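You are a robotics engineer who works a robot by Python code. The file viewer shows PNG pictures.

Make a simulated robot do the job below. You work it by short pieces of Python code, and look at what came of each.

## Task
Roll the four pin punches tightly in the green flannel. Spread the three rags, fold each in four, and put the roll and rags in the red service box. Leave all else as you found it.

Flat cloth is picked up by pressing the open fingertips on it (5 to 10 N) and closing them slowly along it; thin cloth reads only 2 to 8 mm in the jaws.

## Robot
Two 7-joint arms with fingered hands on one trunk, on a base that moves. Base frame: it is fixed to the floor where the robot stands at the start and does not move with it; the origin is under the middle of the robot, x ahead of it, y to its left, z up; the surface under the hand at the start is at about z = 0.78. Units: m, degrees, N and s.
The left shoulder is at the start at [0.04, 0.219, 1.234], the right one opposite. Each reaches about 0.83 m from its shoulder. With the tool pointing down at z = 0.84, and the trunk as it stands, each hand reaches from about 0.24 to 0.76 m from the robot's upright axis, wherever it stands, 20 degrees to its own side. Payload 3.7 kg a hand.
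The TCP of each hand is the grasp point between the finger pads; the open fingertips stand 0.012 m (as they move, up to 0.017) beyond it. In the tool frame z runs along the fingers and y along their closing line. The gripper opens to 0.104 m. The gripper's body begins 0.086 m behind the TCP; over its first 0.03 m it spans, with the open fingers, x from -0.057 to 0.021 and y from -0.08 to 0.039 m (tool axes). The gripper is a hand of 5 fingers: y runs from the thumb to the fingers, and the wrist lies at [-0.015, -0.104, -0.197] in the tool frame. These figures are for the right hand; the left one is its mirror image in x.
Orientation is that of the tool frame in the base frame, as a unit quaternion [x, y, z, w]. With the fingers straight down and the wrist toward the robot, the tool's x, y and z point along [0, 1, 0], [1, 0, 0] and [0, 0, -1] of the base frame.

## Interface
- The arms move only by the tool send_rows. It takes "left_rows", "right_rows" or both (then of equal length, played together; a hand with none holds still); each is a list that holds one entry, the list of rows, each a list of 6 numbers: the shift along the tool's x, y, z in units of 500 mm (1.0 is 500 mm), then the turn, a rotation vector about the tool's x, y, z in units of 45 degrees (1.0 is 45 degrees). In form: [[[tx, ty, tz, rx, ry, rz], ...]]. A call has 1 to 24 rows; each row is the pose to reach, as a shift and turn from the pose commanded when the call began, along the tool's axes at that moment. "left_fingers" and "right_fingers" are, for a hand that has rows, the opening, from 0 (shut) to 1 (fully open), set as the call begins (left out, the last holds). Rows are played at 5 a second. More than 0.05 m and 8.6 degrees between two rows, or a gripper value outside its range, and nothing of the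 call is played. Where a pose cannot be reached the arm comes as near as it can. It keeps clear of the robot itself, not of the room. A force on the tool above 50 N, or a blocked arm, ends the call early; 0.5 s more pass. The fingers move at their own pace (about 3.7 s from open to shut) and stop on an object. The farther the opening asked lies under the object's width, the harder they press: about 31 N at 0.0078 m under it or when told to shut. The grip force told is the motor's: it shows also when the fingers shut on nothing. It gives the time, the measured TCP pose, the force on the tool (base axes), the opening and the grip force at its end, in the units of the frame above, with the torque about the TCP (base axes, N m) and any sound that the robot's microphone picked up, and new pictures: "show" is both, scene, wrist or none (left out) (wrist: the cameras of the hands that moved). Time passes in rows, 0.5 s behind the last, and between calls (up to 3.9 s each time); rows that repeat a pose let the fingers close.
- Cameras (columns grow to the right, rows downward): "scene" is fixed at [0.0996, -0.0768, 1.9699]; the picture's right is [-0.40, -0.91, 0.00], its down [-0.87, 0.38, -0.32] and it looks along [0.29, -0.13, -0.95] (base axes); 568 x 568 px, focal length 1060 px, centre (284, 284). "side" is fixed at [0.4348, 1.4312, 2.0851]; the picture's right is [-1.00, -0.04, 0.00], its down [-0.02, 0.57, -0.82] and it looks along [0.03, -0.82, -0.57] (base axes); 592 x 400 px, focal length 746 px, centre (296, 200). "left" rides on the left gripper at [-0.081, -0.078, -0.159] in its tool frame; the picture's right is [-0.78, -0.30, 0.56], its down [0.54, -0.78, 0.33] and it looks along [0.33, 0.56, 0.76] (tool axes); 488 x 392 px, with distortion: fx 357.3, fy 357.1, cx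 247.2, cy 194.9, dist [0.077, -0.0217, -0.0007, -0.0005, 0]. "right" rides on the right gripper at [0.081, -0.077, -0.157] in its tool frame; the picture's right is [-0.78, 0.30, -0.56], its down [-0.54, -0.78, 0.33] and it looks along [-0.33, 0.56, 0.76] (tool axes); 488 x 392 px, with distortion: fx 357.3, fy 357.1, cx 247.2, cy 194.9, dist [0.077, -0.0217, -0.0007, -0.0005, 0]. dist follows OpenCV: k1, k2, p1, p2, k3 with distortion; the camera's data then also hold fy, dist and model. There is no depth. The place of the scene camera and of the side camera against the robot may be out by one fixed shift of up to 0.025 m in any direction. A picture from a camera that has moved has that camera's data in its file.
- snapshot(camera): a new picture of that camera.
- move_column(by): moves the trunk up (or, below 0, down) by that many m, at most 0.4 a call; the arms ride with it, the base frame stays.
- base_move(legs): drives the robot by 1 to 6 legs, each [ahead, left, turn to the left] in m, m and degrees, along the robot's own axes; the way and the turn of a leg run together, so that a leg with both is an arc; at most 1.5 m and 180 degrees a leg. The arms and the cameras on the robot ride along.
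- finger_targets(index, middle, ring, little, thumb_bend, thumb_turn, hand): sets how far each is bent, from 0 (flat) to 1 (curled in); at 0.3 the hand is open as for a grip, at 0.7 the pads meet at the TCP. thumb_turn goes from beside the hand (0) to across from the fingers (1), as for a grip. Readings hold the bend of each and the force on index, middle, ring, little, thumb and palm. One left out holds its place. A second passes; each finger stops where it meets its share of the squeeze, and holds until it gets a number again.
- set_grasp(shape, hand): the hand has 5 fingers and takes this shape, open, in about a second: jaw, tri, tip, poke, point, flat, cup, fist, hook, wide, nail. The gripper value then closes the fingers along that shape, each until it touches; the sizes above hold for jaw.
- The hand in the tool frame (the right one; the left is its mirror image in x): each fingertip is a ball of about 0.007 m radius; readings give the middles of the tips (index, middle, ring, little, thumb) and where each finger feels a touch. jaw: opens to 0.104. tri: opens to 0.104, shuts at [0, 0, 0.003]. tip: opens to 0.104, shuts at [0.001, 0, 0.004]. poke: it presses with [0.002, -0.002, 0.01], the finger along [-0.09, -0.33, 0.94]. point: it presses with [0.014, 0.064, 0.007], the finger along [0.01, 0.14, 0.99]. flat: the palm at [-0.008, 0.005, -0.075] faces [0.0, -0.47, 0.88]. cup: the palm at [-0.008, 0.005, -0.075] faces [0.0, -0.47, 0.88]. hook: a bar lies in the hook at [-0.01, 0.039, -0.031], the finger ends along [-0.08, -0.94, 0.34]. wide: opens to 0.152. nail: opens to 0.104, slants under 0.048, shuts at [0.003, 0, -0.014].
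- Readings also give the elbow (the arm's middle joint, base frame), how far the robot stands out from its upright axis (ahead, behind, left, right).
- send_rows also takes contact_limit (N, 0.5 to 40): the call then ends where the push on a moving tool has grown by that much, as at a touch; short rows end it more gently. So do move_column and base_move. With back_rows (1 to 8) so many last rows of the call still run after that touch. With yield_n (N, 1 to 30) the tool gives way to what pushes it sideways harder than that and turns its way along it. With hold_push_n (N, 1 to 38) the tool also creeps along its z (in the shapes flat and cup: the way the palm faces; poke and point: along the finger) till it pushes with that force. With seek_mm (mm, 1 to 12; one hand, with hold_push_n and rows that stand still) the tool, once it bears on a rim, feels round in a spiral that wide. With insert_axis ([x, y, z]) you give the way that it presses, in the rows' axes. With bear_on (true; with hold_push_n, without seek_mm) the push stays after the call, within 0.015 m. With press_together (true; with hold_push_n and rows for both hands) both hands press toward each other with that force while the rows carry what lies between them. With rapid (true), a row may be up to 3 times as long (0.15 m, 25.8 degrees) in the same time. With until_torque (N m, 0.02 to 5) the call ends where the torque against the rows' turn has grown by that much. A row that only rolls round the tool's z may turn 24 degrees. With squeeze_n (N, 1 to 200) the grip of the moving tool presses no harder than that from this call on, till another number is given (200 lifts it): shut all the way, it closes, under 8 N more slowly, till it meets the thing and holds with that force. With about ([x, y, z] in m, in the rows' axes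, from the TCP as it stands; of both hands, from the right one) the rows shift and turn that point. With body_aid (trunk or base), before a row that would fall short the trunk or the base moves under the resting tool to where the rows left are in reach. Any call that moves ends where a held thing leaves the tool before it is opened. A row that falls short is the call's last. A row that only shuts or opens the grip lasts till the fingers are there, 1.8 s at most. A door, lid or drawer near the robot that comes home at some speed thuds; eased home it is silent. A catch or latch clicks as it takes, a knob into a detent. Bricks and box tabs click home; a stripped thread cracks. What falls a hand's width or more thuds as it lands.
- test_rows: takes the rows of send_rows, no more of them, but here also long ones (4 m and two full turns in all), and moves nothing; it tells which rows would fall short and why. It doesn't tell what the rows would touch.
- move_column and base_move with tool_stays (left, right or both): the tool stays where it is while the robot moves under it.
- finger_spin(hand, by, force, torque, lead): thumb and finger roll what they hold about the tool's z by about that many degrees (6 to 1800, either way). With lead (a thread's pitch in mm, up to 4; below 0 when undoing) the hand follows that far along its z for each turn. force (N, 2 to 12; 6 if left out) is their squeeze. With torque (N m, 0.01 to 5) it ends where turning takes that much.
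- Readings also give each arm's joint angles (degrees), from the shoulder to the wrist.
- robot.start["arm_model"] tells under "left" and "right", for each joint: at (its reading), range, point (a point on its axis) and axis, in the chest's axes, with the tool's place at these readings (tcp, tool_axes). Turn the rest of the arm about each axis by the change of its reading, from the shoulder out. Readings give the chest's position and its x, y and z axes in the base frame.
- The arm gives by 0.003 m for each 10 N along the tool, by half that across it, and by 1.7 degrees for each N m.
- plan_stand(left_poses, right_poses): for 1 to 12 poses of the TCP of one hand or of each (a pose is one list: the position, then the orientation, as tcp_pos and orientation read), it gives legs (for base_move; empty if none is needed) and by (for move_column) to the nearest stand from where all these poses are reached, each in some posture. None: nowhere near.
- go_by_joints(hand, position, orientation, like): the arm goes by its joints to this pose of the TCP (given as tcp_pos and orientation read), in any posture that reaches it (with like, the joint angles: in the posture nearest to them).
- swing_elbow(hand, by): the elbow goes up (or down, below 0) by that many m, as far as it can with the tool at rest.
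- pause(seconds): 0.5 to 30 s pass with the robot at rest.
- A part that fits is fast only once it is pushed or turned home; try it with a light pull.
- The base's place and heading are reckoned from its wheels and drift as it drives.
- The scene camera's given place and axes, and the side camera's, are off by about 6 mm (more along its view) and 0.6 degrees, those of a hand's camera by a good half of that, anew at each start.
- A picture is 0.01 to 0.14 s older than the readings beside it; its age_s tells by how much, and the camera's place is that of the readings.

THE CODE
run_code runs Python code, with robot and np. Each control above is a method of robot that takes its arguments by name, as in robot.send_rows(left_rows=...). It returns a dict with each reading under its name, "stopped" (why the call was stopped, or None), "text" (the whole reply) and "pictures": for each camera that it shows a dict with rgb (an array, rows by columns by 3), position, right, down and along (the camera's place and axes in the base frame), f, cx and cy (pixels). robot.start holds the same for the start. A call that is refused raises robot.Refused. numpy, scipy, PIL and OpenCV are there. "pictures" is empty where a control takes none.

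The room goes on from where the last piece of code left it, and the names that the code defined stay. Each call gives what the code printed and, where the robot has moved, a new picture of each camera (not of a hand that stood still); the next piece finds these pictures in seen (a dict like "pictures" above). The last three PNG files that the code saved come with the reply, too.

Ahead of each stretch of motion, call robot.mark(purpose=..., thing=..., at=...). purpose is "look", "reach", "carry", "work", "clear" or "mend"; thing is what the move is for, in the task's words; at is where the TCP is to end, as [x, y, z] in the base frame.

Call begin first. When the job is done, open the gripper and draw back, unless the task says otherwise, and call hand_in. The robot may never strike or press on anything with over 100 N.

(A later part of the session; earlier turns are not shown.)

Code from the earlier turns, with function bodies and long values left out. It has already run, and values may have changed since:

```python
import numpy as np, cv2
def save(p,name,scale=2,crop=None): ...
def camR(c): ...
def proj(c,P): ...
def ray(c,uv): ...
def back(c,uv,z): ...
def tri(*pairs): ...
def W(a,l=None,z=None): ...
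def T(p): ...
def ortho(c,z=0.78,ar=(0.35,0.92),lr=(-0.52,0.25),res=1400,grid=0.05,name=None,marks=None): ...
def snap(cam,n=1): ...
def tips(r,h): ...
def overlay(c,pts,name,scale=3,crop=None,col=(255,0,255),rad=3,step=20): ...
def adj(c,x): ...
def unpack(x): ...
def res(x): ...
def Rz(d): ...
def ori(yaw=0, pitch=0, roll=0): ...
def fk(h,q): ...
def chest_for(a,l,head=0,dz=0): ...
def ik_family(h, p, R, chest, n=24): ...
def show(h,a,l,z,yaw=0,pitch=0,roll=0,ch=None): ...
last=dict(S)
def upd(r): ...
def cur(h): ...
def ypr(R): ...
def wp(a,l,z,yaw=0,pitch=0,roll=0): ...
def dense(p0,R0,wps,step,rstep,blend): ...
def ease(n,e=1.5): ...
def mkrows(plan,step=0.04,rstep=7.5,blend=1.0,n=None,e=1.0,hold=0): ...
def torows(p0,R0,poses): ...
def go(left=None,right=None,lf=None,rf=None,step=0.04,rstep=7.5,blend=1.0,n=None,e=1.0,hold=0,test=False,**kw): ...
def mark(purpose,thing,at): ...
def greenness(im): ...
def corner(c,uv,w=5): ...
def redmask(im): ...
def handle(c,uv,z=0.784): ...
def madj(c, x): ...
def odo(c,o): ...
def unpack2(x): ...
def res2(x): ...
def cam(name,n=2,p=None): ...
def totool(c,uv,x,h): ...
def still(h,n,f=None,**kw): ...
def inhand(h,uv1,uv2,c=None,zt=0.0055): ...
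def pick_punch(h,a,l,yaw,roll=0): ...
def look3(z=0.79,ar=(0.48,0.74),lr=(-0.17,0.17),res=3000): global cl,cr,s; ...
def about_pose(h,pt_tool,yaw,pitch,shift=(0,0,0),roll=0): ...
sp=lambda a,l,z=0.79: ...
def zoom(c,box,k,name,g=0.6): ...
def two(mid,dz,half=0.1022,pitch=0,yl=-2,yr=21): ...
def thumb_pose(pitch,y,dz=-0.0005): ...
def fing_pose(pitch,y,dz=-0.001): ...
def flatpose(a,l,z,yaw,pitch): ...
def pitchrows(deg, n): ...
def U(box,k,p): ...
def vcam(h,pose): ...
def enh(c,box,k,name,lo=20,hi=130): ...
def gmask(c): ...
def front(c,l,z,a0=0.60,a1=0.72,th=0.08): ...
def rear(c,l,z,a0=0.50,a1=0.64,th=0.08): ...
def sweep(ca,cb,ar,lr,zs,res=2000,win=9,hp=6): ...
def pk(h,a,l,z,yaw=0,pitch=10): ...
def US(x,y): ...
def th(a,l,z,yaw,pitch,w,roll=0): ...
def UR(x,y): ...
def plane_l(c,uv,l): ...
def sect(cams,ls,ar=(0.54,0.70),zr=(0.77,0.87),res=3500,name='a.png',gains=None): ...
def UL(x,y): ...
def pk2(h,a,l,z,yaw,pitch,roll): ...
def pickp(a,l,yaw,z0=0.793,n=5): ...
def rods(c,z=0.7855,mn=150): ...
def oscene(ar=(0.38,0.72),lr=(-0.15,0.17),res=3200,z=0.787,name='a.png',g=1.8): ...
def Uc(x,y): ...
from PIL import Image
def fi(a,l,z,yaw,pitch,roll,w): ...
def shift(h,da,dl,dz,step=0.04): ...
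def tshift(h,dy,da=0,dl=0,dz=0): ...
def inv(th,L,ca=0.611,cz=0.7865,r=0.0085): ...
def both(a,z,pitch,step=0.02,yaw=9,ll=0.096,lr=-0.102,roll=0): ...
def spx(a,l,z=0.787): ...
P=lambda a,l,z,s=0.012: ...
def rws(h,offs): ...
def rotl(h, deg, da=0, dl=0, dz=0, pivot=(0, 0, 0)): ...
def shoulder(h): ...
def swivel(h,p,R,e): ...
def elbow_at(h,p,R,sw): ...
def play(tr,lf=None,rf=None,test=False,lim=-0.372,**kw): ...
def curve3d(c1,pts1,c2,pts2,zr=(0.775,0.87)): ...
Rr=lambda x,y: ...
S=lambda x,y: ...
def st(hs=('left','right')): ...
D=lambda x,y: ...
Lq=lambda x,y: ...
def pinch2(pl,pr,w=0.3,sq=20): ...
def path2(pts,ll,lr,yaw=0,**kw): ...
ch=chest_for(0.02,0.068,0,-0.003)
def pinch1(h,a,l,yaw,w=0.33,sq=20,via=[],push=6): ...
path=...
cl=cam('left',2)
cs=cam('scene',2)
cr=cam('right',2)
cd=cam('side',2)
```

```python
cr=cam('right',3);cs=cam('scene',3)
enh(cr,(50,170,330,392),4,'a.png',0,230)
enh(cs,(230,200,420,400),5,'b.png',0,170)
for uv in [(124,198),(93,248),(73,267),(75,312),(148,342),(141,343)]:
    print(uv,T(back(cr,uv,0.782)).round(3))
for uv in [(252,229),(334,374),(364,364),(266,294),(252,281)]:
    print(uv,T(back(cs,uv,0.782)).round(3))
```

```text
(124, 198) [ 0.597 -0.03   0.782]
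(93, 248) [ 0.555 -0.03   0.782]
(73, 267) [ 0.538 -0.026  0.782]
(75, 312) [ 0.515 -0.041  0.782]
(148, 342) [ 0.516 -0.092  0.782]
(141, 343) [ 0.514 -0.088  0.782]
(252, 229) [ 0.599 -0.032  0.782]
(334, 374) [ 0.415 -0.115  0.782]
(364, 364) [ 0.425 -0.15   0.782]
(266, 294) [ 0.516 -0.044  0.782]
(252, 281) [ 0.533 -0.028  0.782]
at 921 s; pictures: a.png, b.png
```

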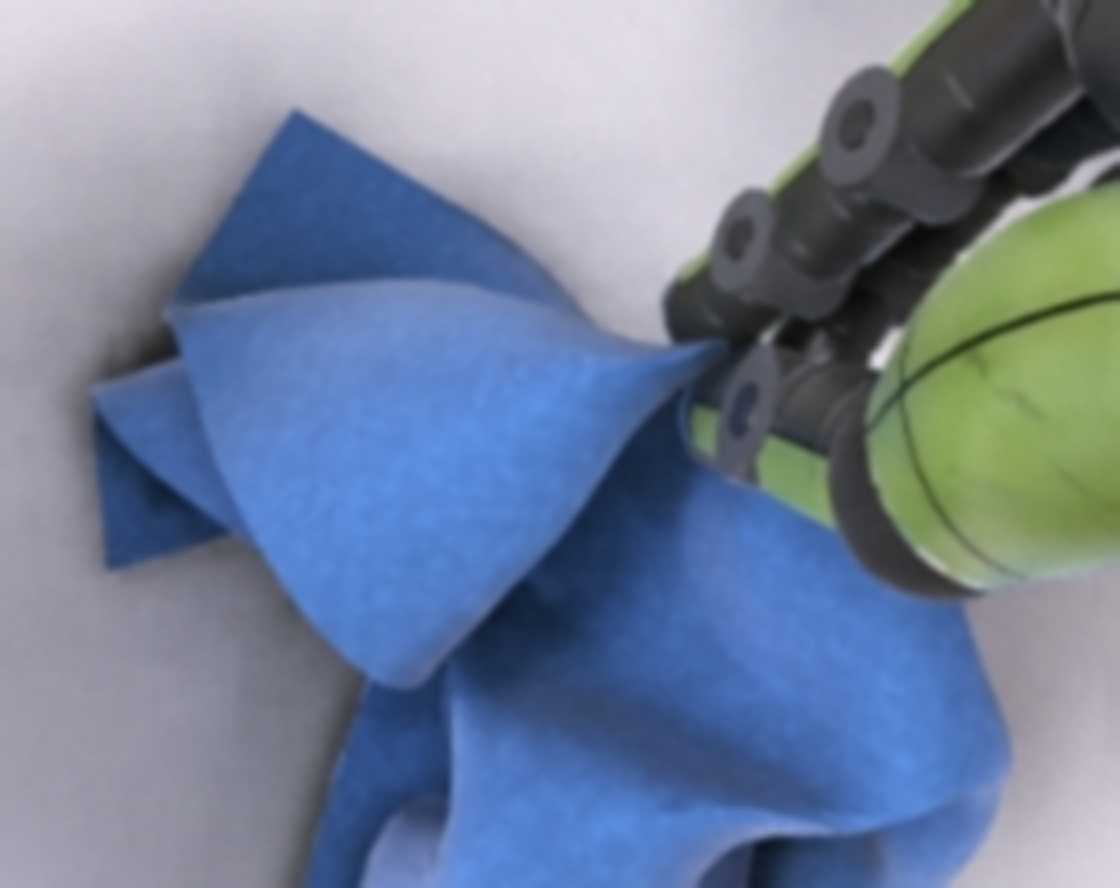

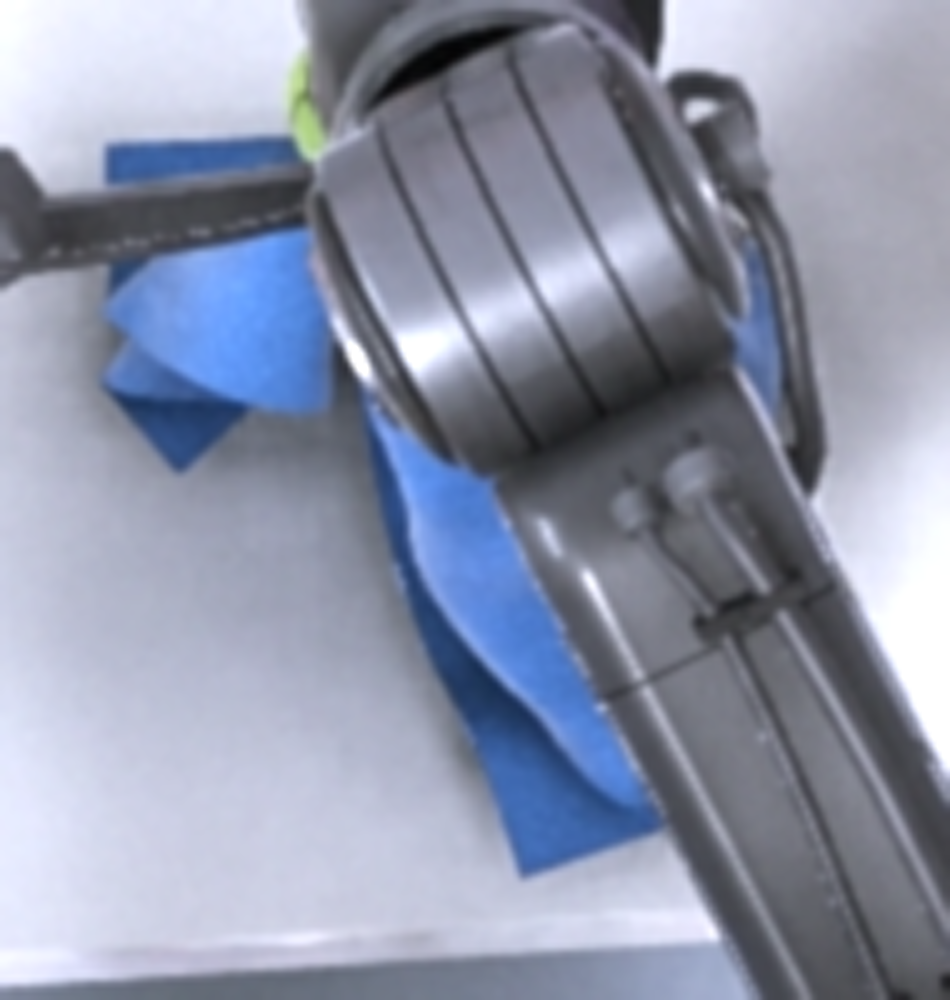

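```python
go(right=[wp(0.575,-0.085,0.835,8,0,0),wp(0.58,-0.08,0.806,15,0,0)],step=0.016)
mark('clear','blue rag',[0.52,-0.24,0.92])
still('right',3,0.28)
go(right=[wp(0.58,-0.08,0.86,15,0,0)+(0.02,),wp(0.56,-0.14,0.91,8,8,0),wp(0.52,-0.25,0.92,0,14,0)],rf=0.3,step=0.035)
st('right')
cs=cam('scene',3);cr=cam('right',2)
oscene((0.38,0.74),(-0.25,0.10),2600,0.782,'a.png',1.5)
```

```text
right tcp [ 0.5205 -0.2506  0.9188] ypr [ 0.2 13.6  0.2] F [0.4 0.3 0.1] w 0.0325 gf 0.0 ff [0.0, 0.0, 0.1, 0.0, 0.1, 0.1] elbow [ 0.109 -0.334  0.975] q [5.5, 35.3, -0.6, 115.6, 25.6, -66.8, 16.7]
   t 927.8 stopped None
at 928 s; pictures: scene, right, side, a.png
```

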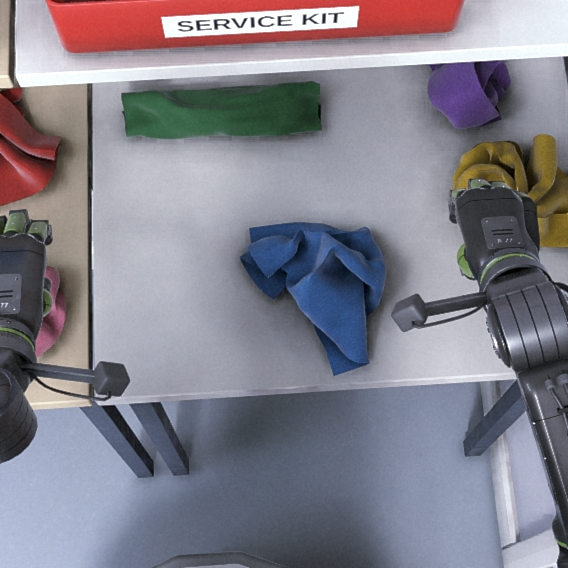

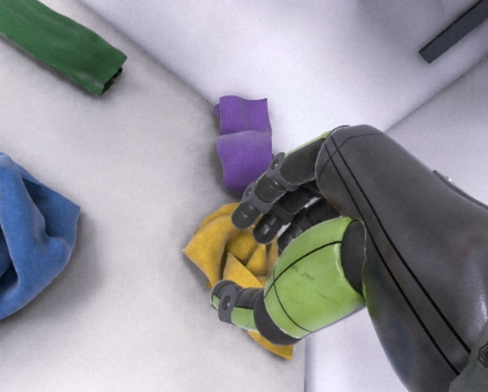

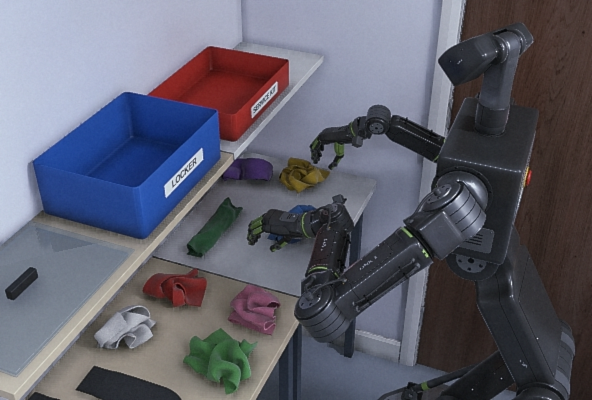

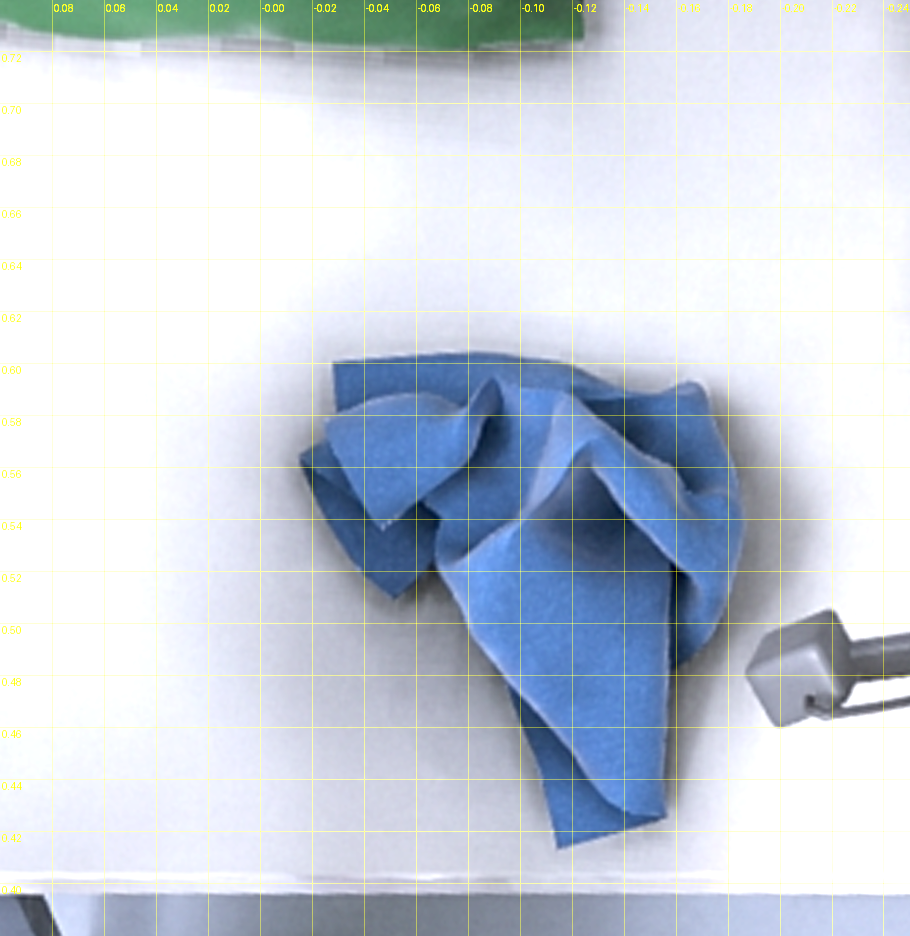

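```python
mark('reach','blue rag',[0.515,-0.03,0.86])
go(left=[wp(0.51,0.08,0.91,0,14,0),wp(0.512,-0.025,0.865,0,2,0)],lf=0.25,step=0.04)
st('left')
cl=cam('left',3);cs=cam('scene',2)
enh(cl,(200,130,488,392),3.5,'a.png',0,200)
```

```text
left tcp [ 0.5139 -0.0248  0.8647] ypr [ 0.3  2.2 -0.1] F [-0.1 -0.1  0.5] w 0.0265 gf 0.0 ff [0.1, 0.0, 0.0, 0.0, 0.0, 0.1] elbow [0.311 0.271 1.041] q [52.4, 0.1, -76.6, 83.0, 12.9, -85.7, 75.2]
   t 929.8 stopped None
at 930 s; pictures: scene, left, side, a.png
```

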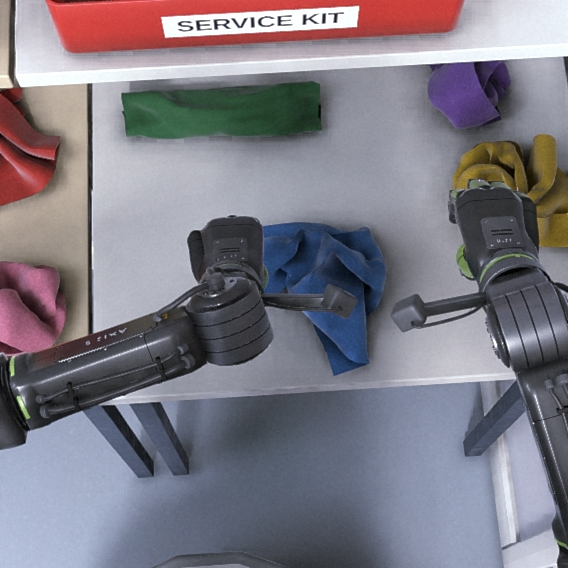

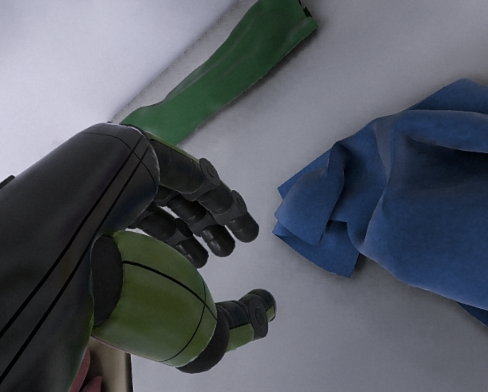

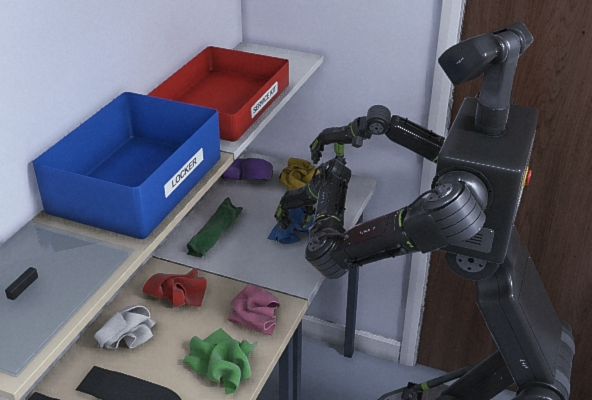

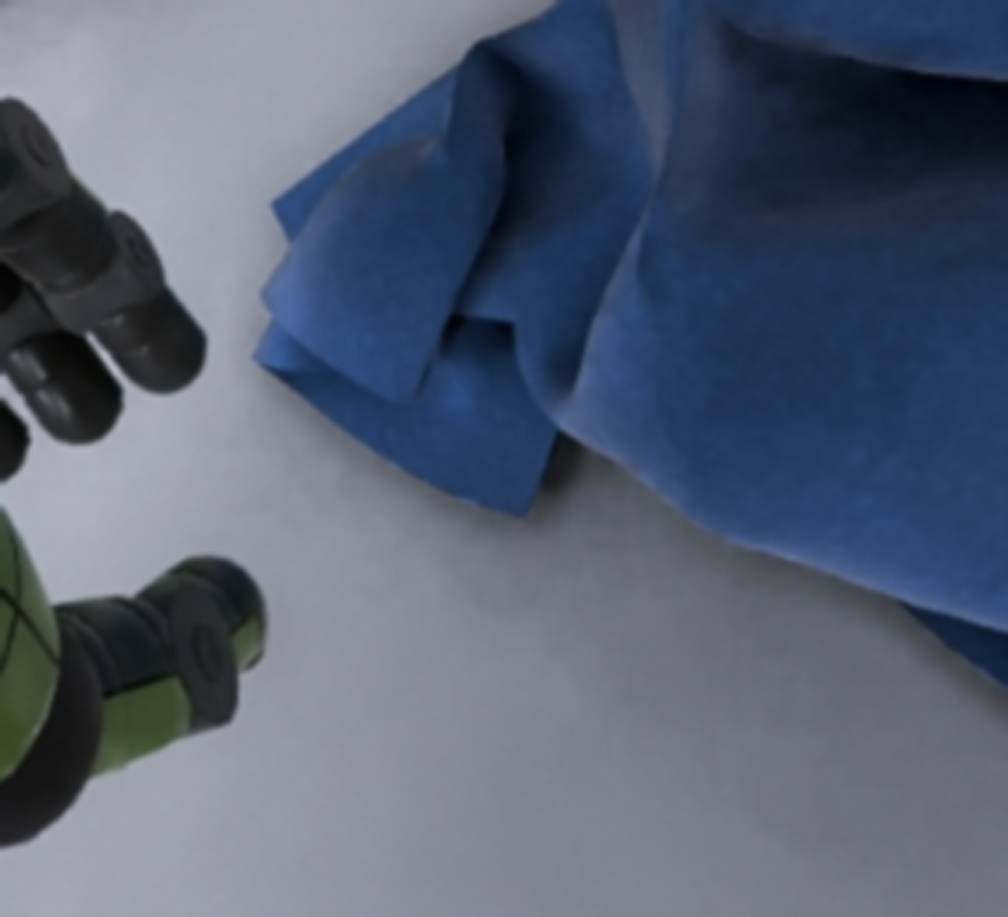

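```python
mark('reach','blue rag',[0.594,-0.058,0.79])
go(left=[wp(0.50,0.10,0.88,0,6,0)],right=[wp(0.55,-0.18,0.91,35,6,0),wp(0.59,-0.07,0.87,85,0,0),wp(0.595,-0.057,0.84,90,0,0)],rf=0.28,step=0.04)
st('right')
cr=cam('right',3);cl=cam('left',2)
tp=np.array(tips(last,'right'))
print(tp)
im=cr['rgb'].copy()
for p in [(0.589,-0.035,0.782),(0.595,-0.079,0.782),(0.606,-0.035,0.782)]:
    u=proj(cr,W(*p)[None])[0];cv2.circle(im,(int(u[0]),int(u[1])),2,(255,0,0),-1)
c2=dict(cr);c2['rgb']=im
enh(c2,(60,150,330,392),4,'a.png',0,220)
```

```text
right tcp [ 0.5948 -0.0564  0.8409] ypr [90.1  0.2 -0.4] F [0.2 0.1 0.3] w 0.0291 gf 0.0 ff [0.1, 0.0, 0.1, 0.0, 0.0, 0.1] elbow [ 0.318 -0.22   1.056] q [52.9, 15.3, -36.1, 46.7, 73.0, -81.3, -79.0]
   t 933.2 stopped None
[[ 0.5403 -0.2359  0.8376]
 [ 0.5566 -0.2424  0.838 ]
 [ 0.5707 -0.2481  0.8413]
 [ 0.5868 -0.2519  0.8534]
 [ 0.531  -0.2805  0.8381]]
at 933 s; pictures: scene, right, left, side, a.png
```

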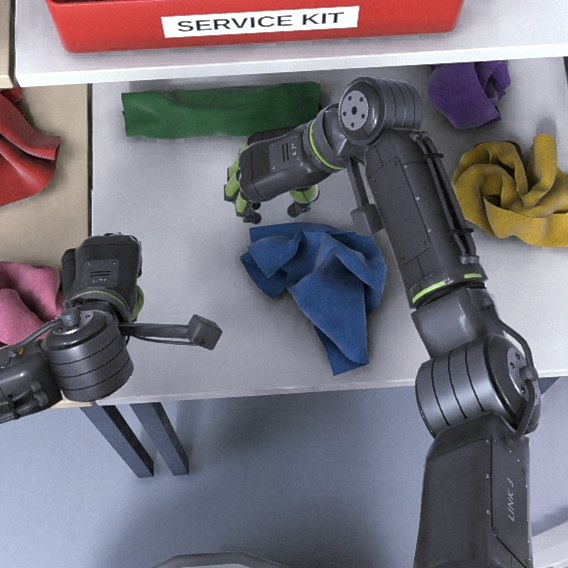

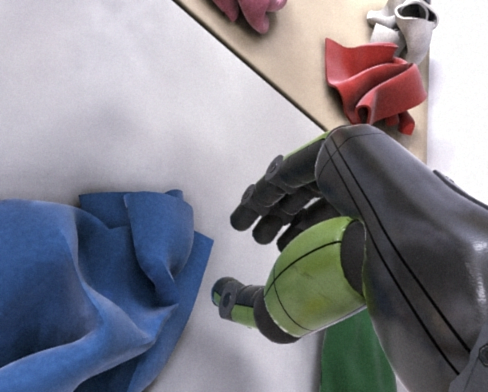

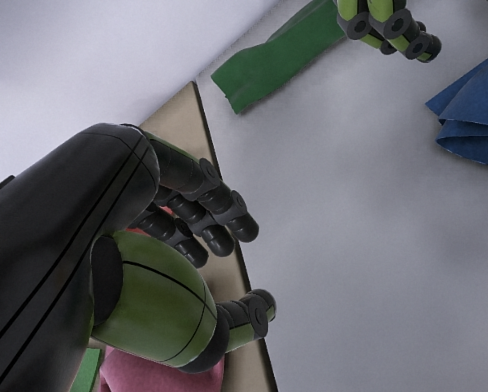

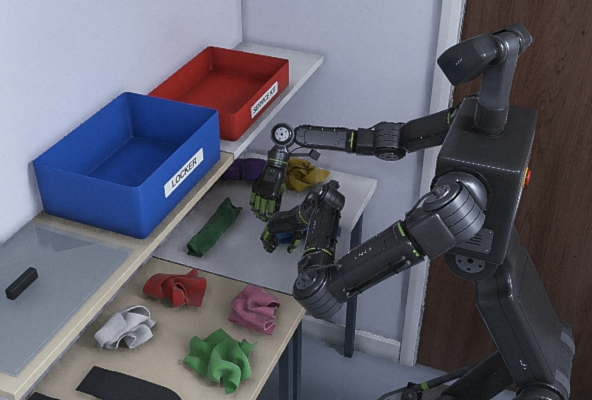

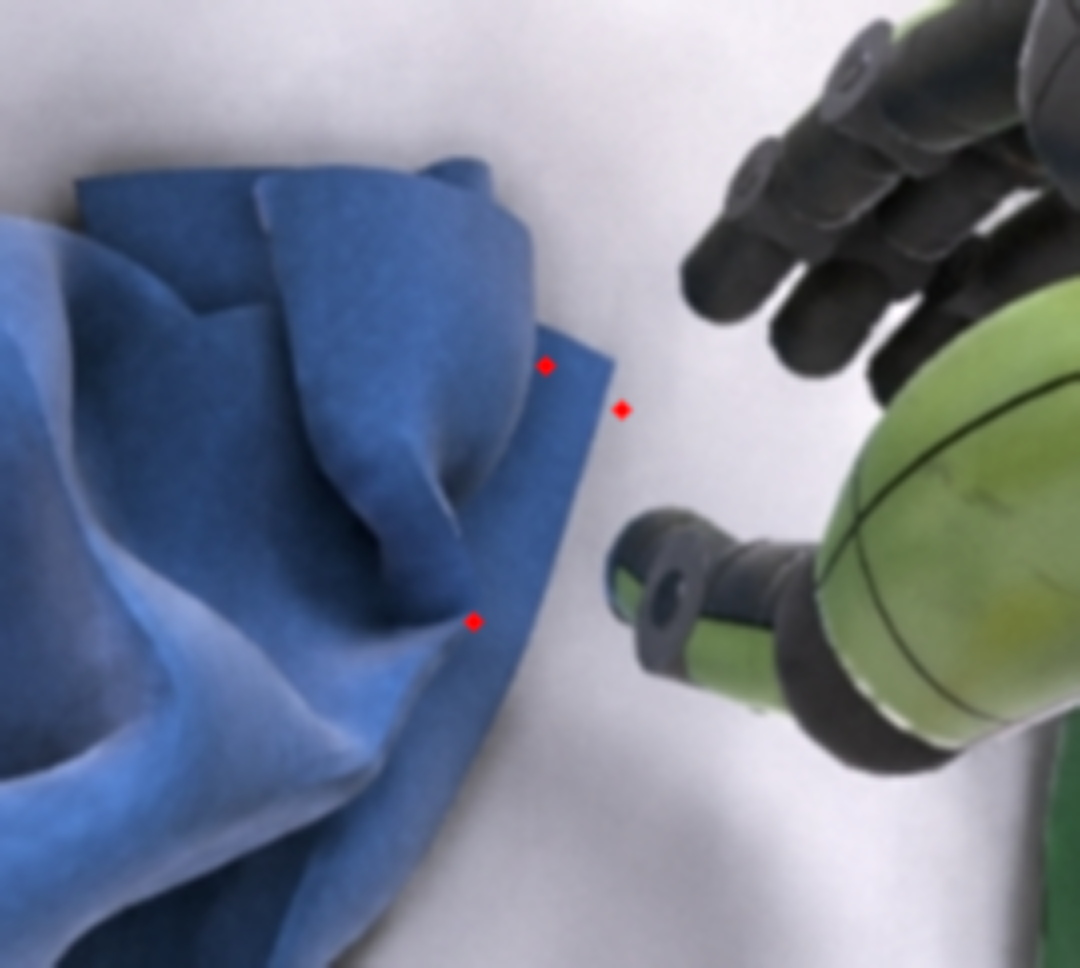

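```python
go(right=[wp(0.594,-0.056,0.795,90,0,0)+(0.014,)])
still('right',5,None,hold_push_n=6);st('right')
still('right',8,0.0,hold_push_n=6,squeeze_n=20);st('right')
mark('work','blue rag',[0.585,-0.15,0.93])
go(right=[wp(0.594,-0.058,0.84,88,0,0)+(0.02,),wp(0.59,-0.10,0.90,55,0,0),wp(0.585,-0.16,0.94,15,6,0)],step=0.03)
st('right')
cs=cam('scene',3);cl=cam('left',2)
oscene((0.38,0.74),(-0.25,0.10),2600,0.782,'a.png',1.5)
```

```text
right tcp [ 0.5949 -0.0567  0.7881] ypr [90.   0.2  0.2] F [-0.3  0.1  5.3] w 0.0312 gf 0.6 ff [0.1, 0.0, 0.0, 0.0, 0.0, 0.0] elbow [ 0.325 -0.195  1.057] q [53.8, 10.6, -35.7, 31.6, 72.7, -76.0, -89.3]
   t 936.6 stopped None
right tcp [ 0.5957 -0.0561  0.7884] ypr [90.   0.1  0.1] F [0.3 1.1 5.3] w 0.0065 gf 20.3 ff [0.0, 0.0, 0.0, 0.0, 0.0, 0.0] elbow [ 0.326 -0.194  1.058] q [53.9, 10.5, -35.8, 31.5, 72.5, -76.0, -89.2]
   t 939.3 stopped None
right tcp [ 0.5833 -0.1592  0.9366] ypr [15.   5.8  0.1] F [0.5 0.6 0.3] w 0.001 gf 20.0 ff [0.0, 0.0, 0.0, 0.1, 0.0, 0.0] elbow [ 0.219 -0.313  1.006] q [30.8, 32.3, -20.5, 100.8, 34.8, -74.5, 10.7]
   t 943.4 stopped None
at 943 s; pictures: scene, right, side, a.png
```

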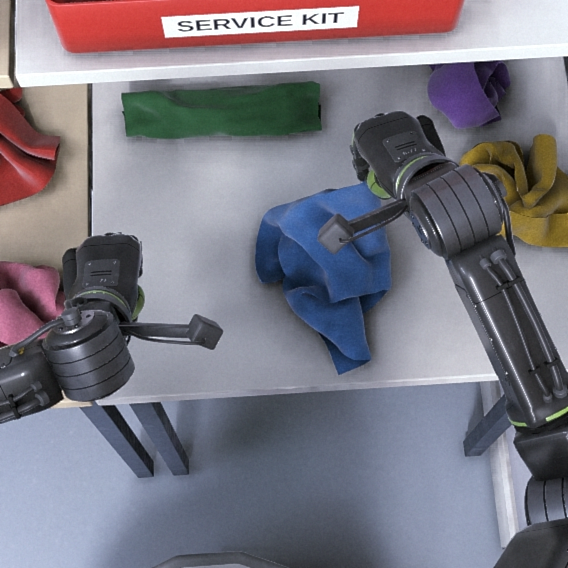

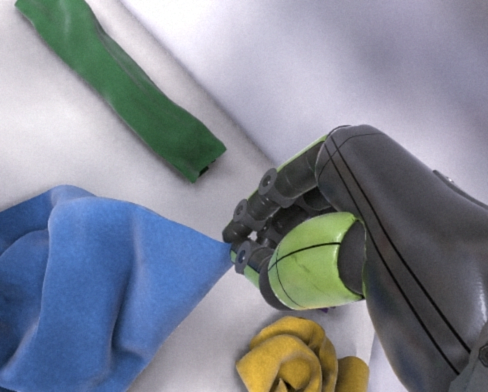

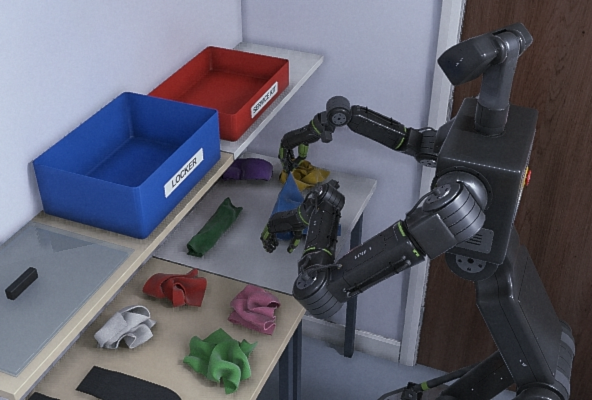

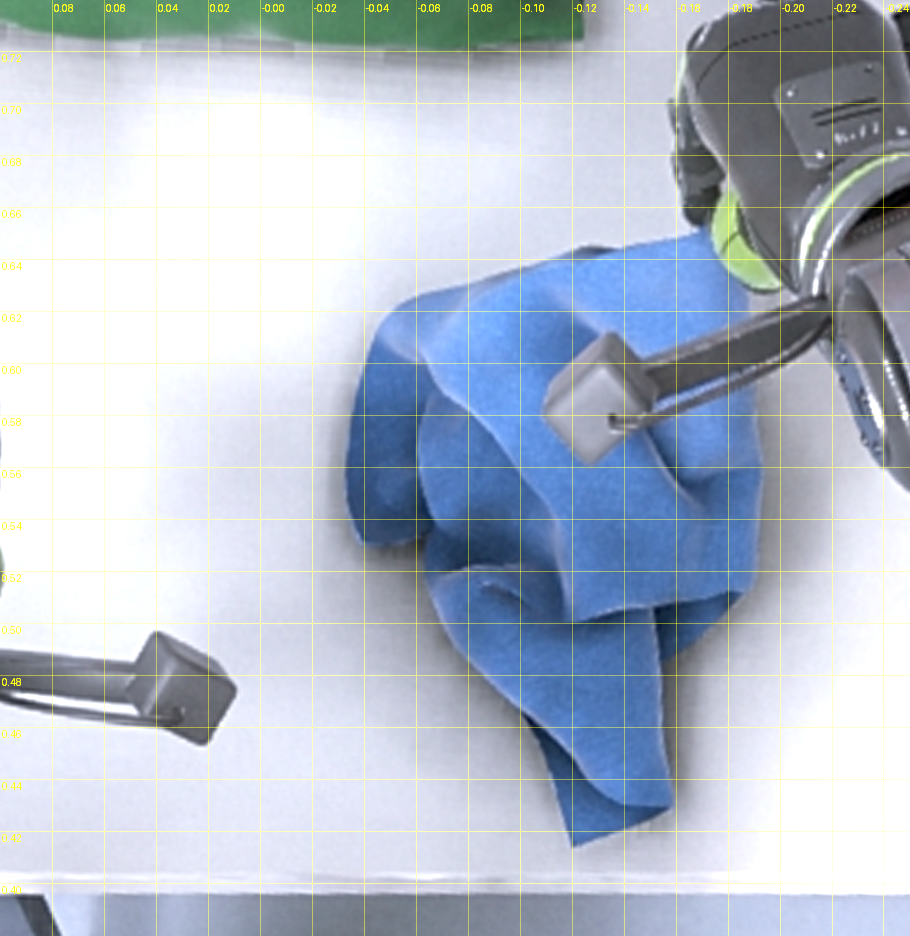

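```python
mark('work','blue rag',[0.50,-0.12,1.10])
path=[wp(0.56,-0.15,1.0,5,25,0),wp(0.53,-0.13,1.06,0,45,0),wp(0.51,-0.12,1.11,0,56,0)]
go(right=path,step=0.035,test=True)
show('right',0.51,-0.12,1.11,0,56,0,ch)
```

```text
swivel 39 elbow l min -0.343
['every row is in reach', 'right fingertips at the last pose, as now bent (base frame): [[0.448, -0.286, 1.115], [0.436, -0.301, 1.112], [0.429, -0.315, 1.112], [0.415, -0.327, 1.121], [0.437, -0.289, 1.112]]']
right (0.51, -0.12, 1.11, 0, 56, 0)
    0 [  2.  -0.  -4. 140.  -5. -49.   3.] [ 0.092 -0.148  0.916] [ 0.288 -0.135  1.134]
    15 [  4.  13. -10. 140. -13. -51.  22.] [ 0.101 -0.219  0.924] [ 0.288 -0.135  1.134]
    30 [  7.  26. -18. 140. -20. -55.  39.] [ 0.116 -0.286  0.95 ] [ 0.288 -0.135  1.134]
    45 [ 14.  39. -28. 140. -24. -61.  55.] [ 0.137 -0.342  0.99 ] [ 0.288 -0.135  1.134]
    60 [ 25.  50. -42. 140. -27. -67.  69.] [ 0.162 -0.384  1.043] [ 0.288 -0.135  1.134]
    75 [ 43.  58. -64. 140. -27. -74.  83.] [ 0.191 -0.41   1.105] [ 0.288 -0.135  1.134]
    90 [ 69.  61. -93. 140. -27. -80.  96.] [ 0.219 -0.418  1.171] [ 0.288 -0.135  1.134]
at 943 s; pictures: scene, side
```

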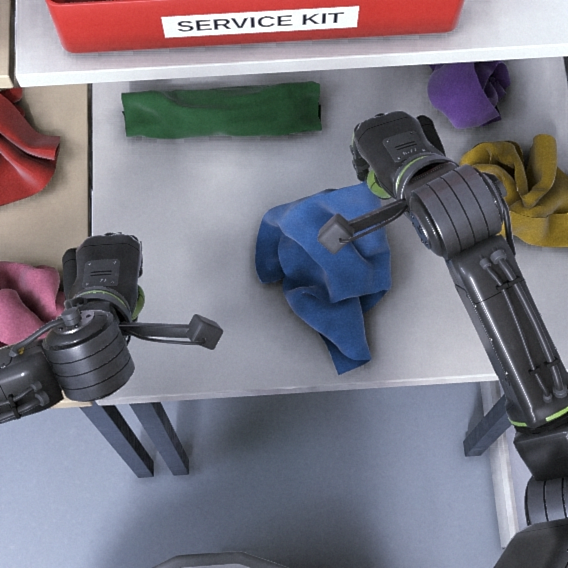

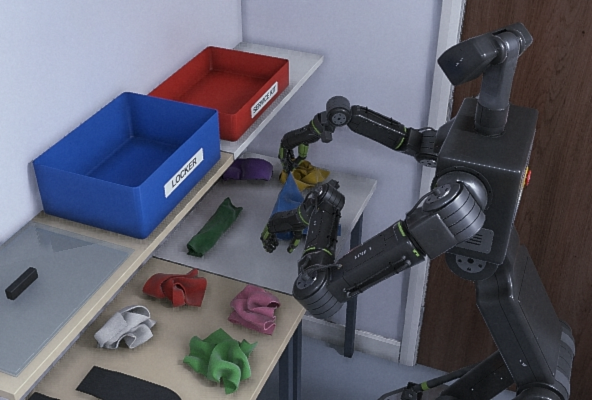

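```python
go(right=path,step=0.035)
st('right')
cs=cam('scene',3);cl=cam('left',3);cd=cam('side',3);cr=cam('right',2)
enh(cd,(250,110,380,290),5,'a.png',0,140)
enh(cs,(220,130,450,400),3.5,'b.png',0,170)
```

```text
right tcp [ 0.5092 -0.1196  1.1096] ypr [ 0.2 55.9 -0.4] F [0.4 0.1 0.1] w 0.001 gf 20.1 ff [0.1, 0.0, 0.0, 0.1, 0.0, 0.0] elbow [ 0.112 -0.268  0.94 ] q [5.8, 22.6, -15.8, 140.7, -18.9, -55.1, 34.1]
   t 945.8 stopped None
at 949 s; pictures: scene, right, side, a.png, b.png
```

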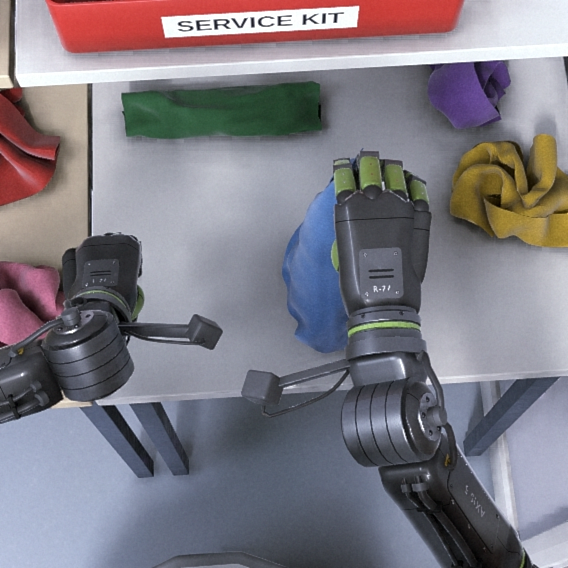

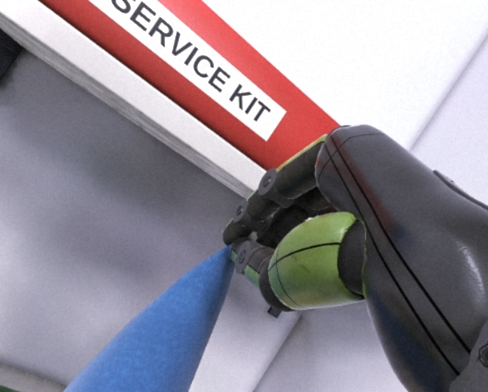

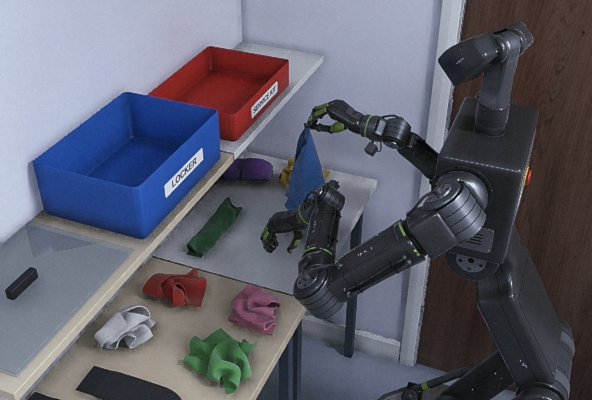

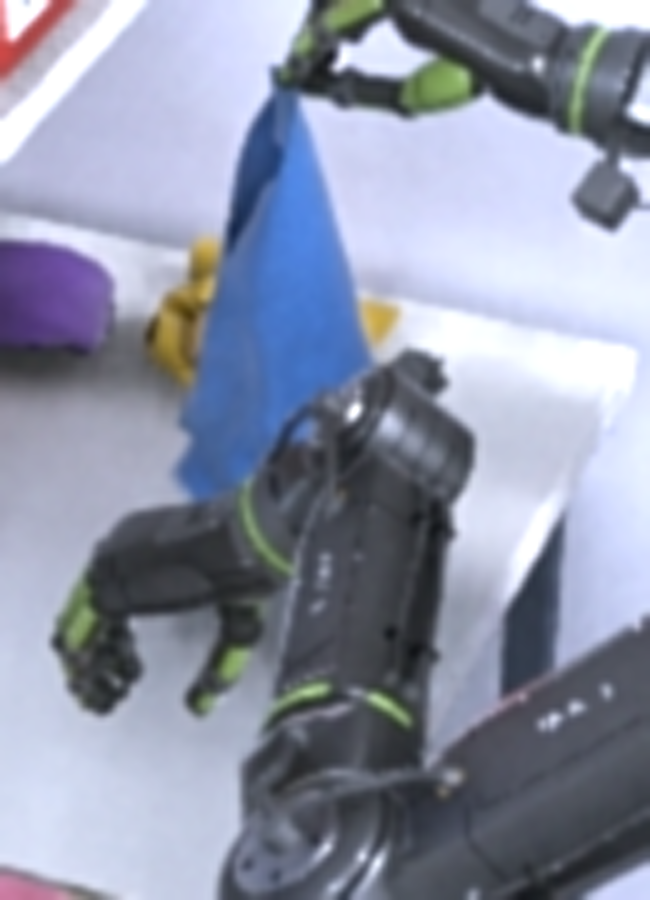

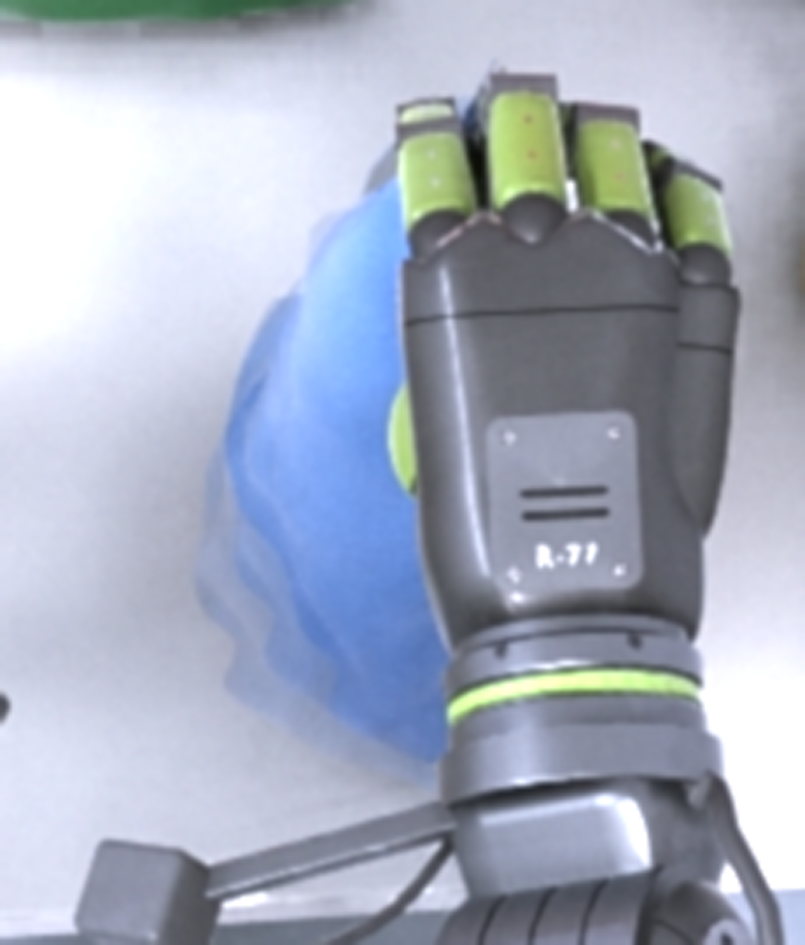

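```python
cs=cam('scene',2);cl=cam('left',2);cd=cam('side',2)
enh(cd,(250,110,380,290),5,'a.png',0,140)
enh(cs,(220,130,450,400),3.5,'b.png',0,170)
enh(cl,(0,0,488,392),2,'c.png',0,200)
```

```text
at 949 s; pictures: a.png, b.png, c.png
```

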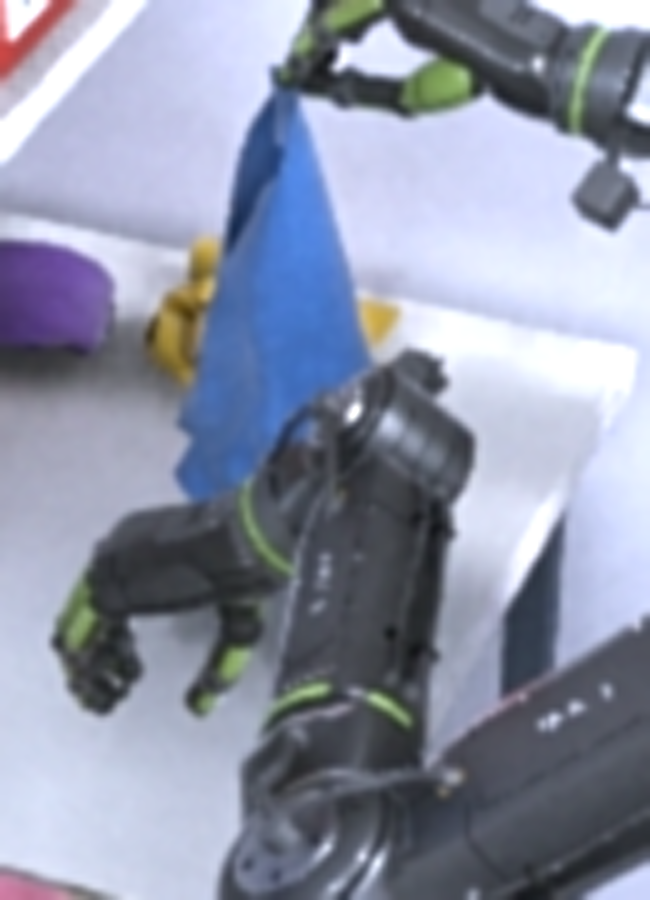

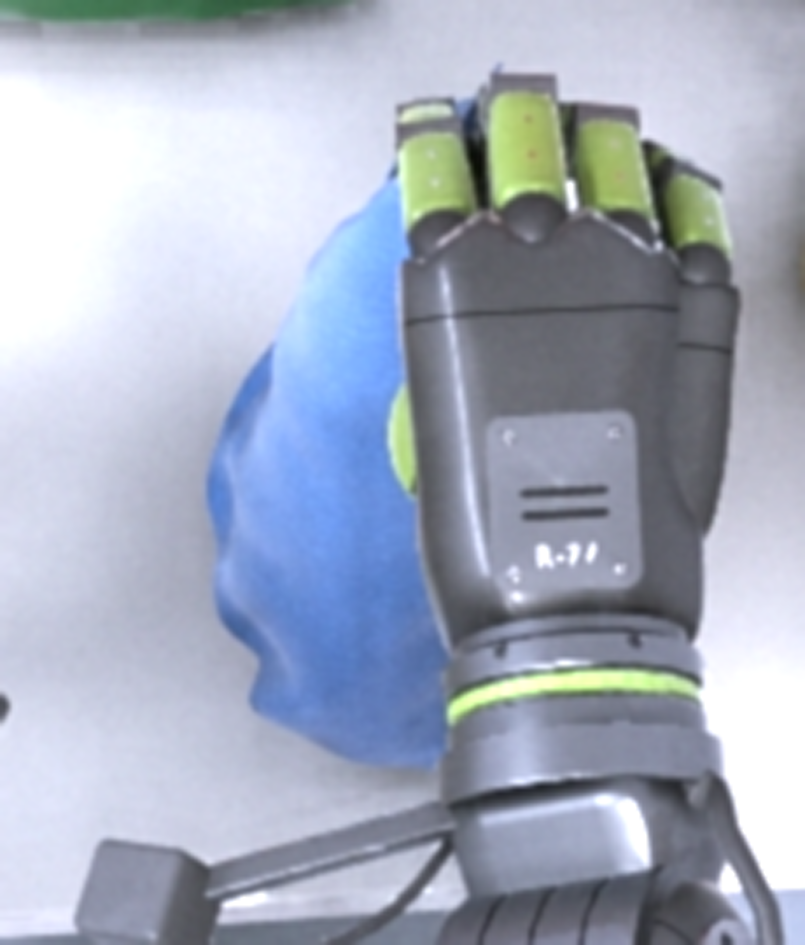

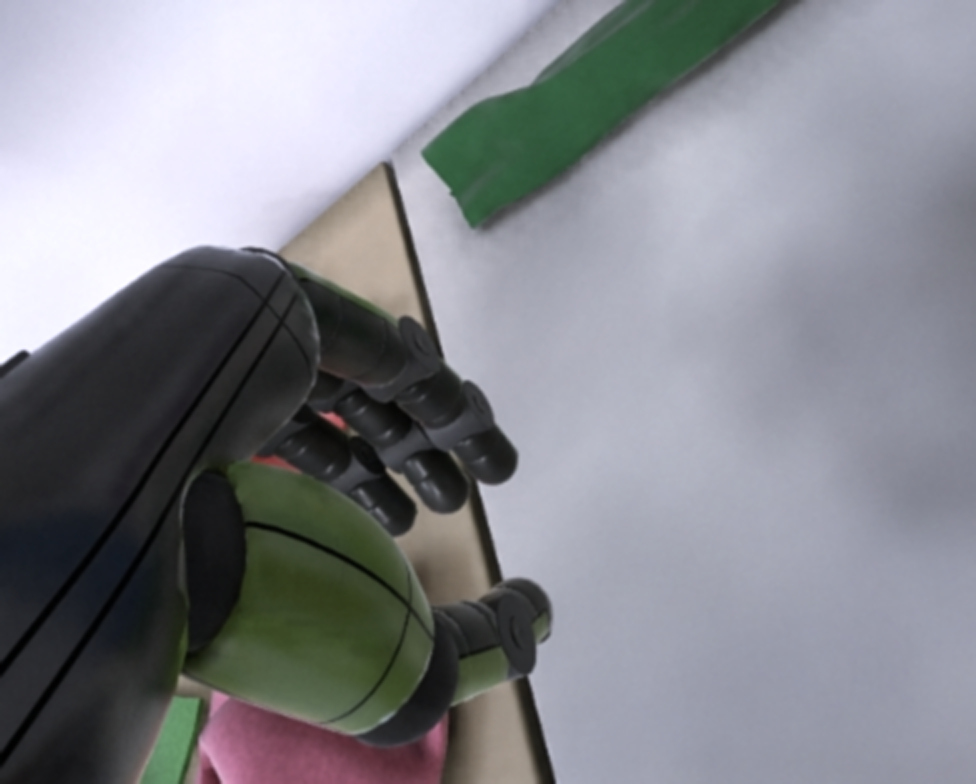

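```python
mark('reach','blue rag',[0.50,0.03,0.86])
go(left=[wp(0.50,0.035,0.865,0,0,-55)],lf=0.45,step=0.035)
st('left')
cl=cam('left',3);cs=cam('scene',2);cd=cam('side',2)
enh(cl,(130,0,488,392),2.6,'c.png',0,200)
enh(cd,(250,110,380,290),5,'a.png',0,140)
```

```text
left tcp [0.4998 0.0361 0.8655] ypr [ -0.1   0.3 -54.9] F [-0.4  0.8  0.3] w 0.046 gf 0.0 ff [0.0, 0.0, 0.0, 0.1, 0.1, 0.0] elbow [0.213 0.436 0.997] q [32.1, 30.8, -62.6, 96.9, 26.9, -25.0, 84.0]
   t 951.5 stopped None
at 952 s; pictures: scene, left, side, c.png, a.png
```

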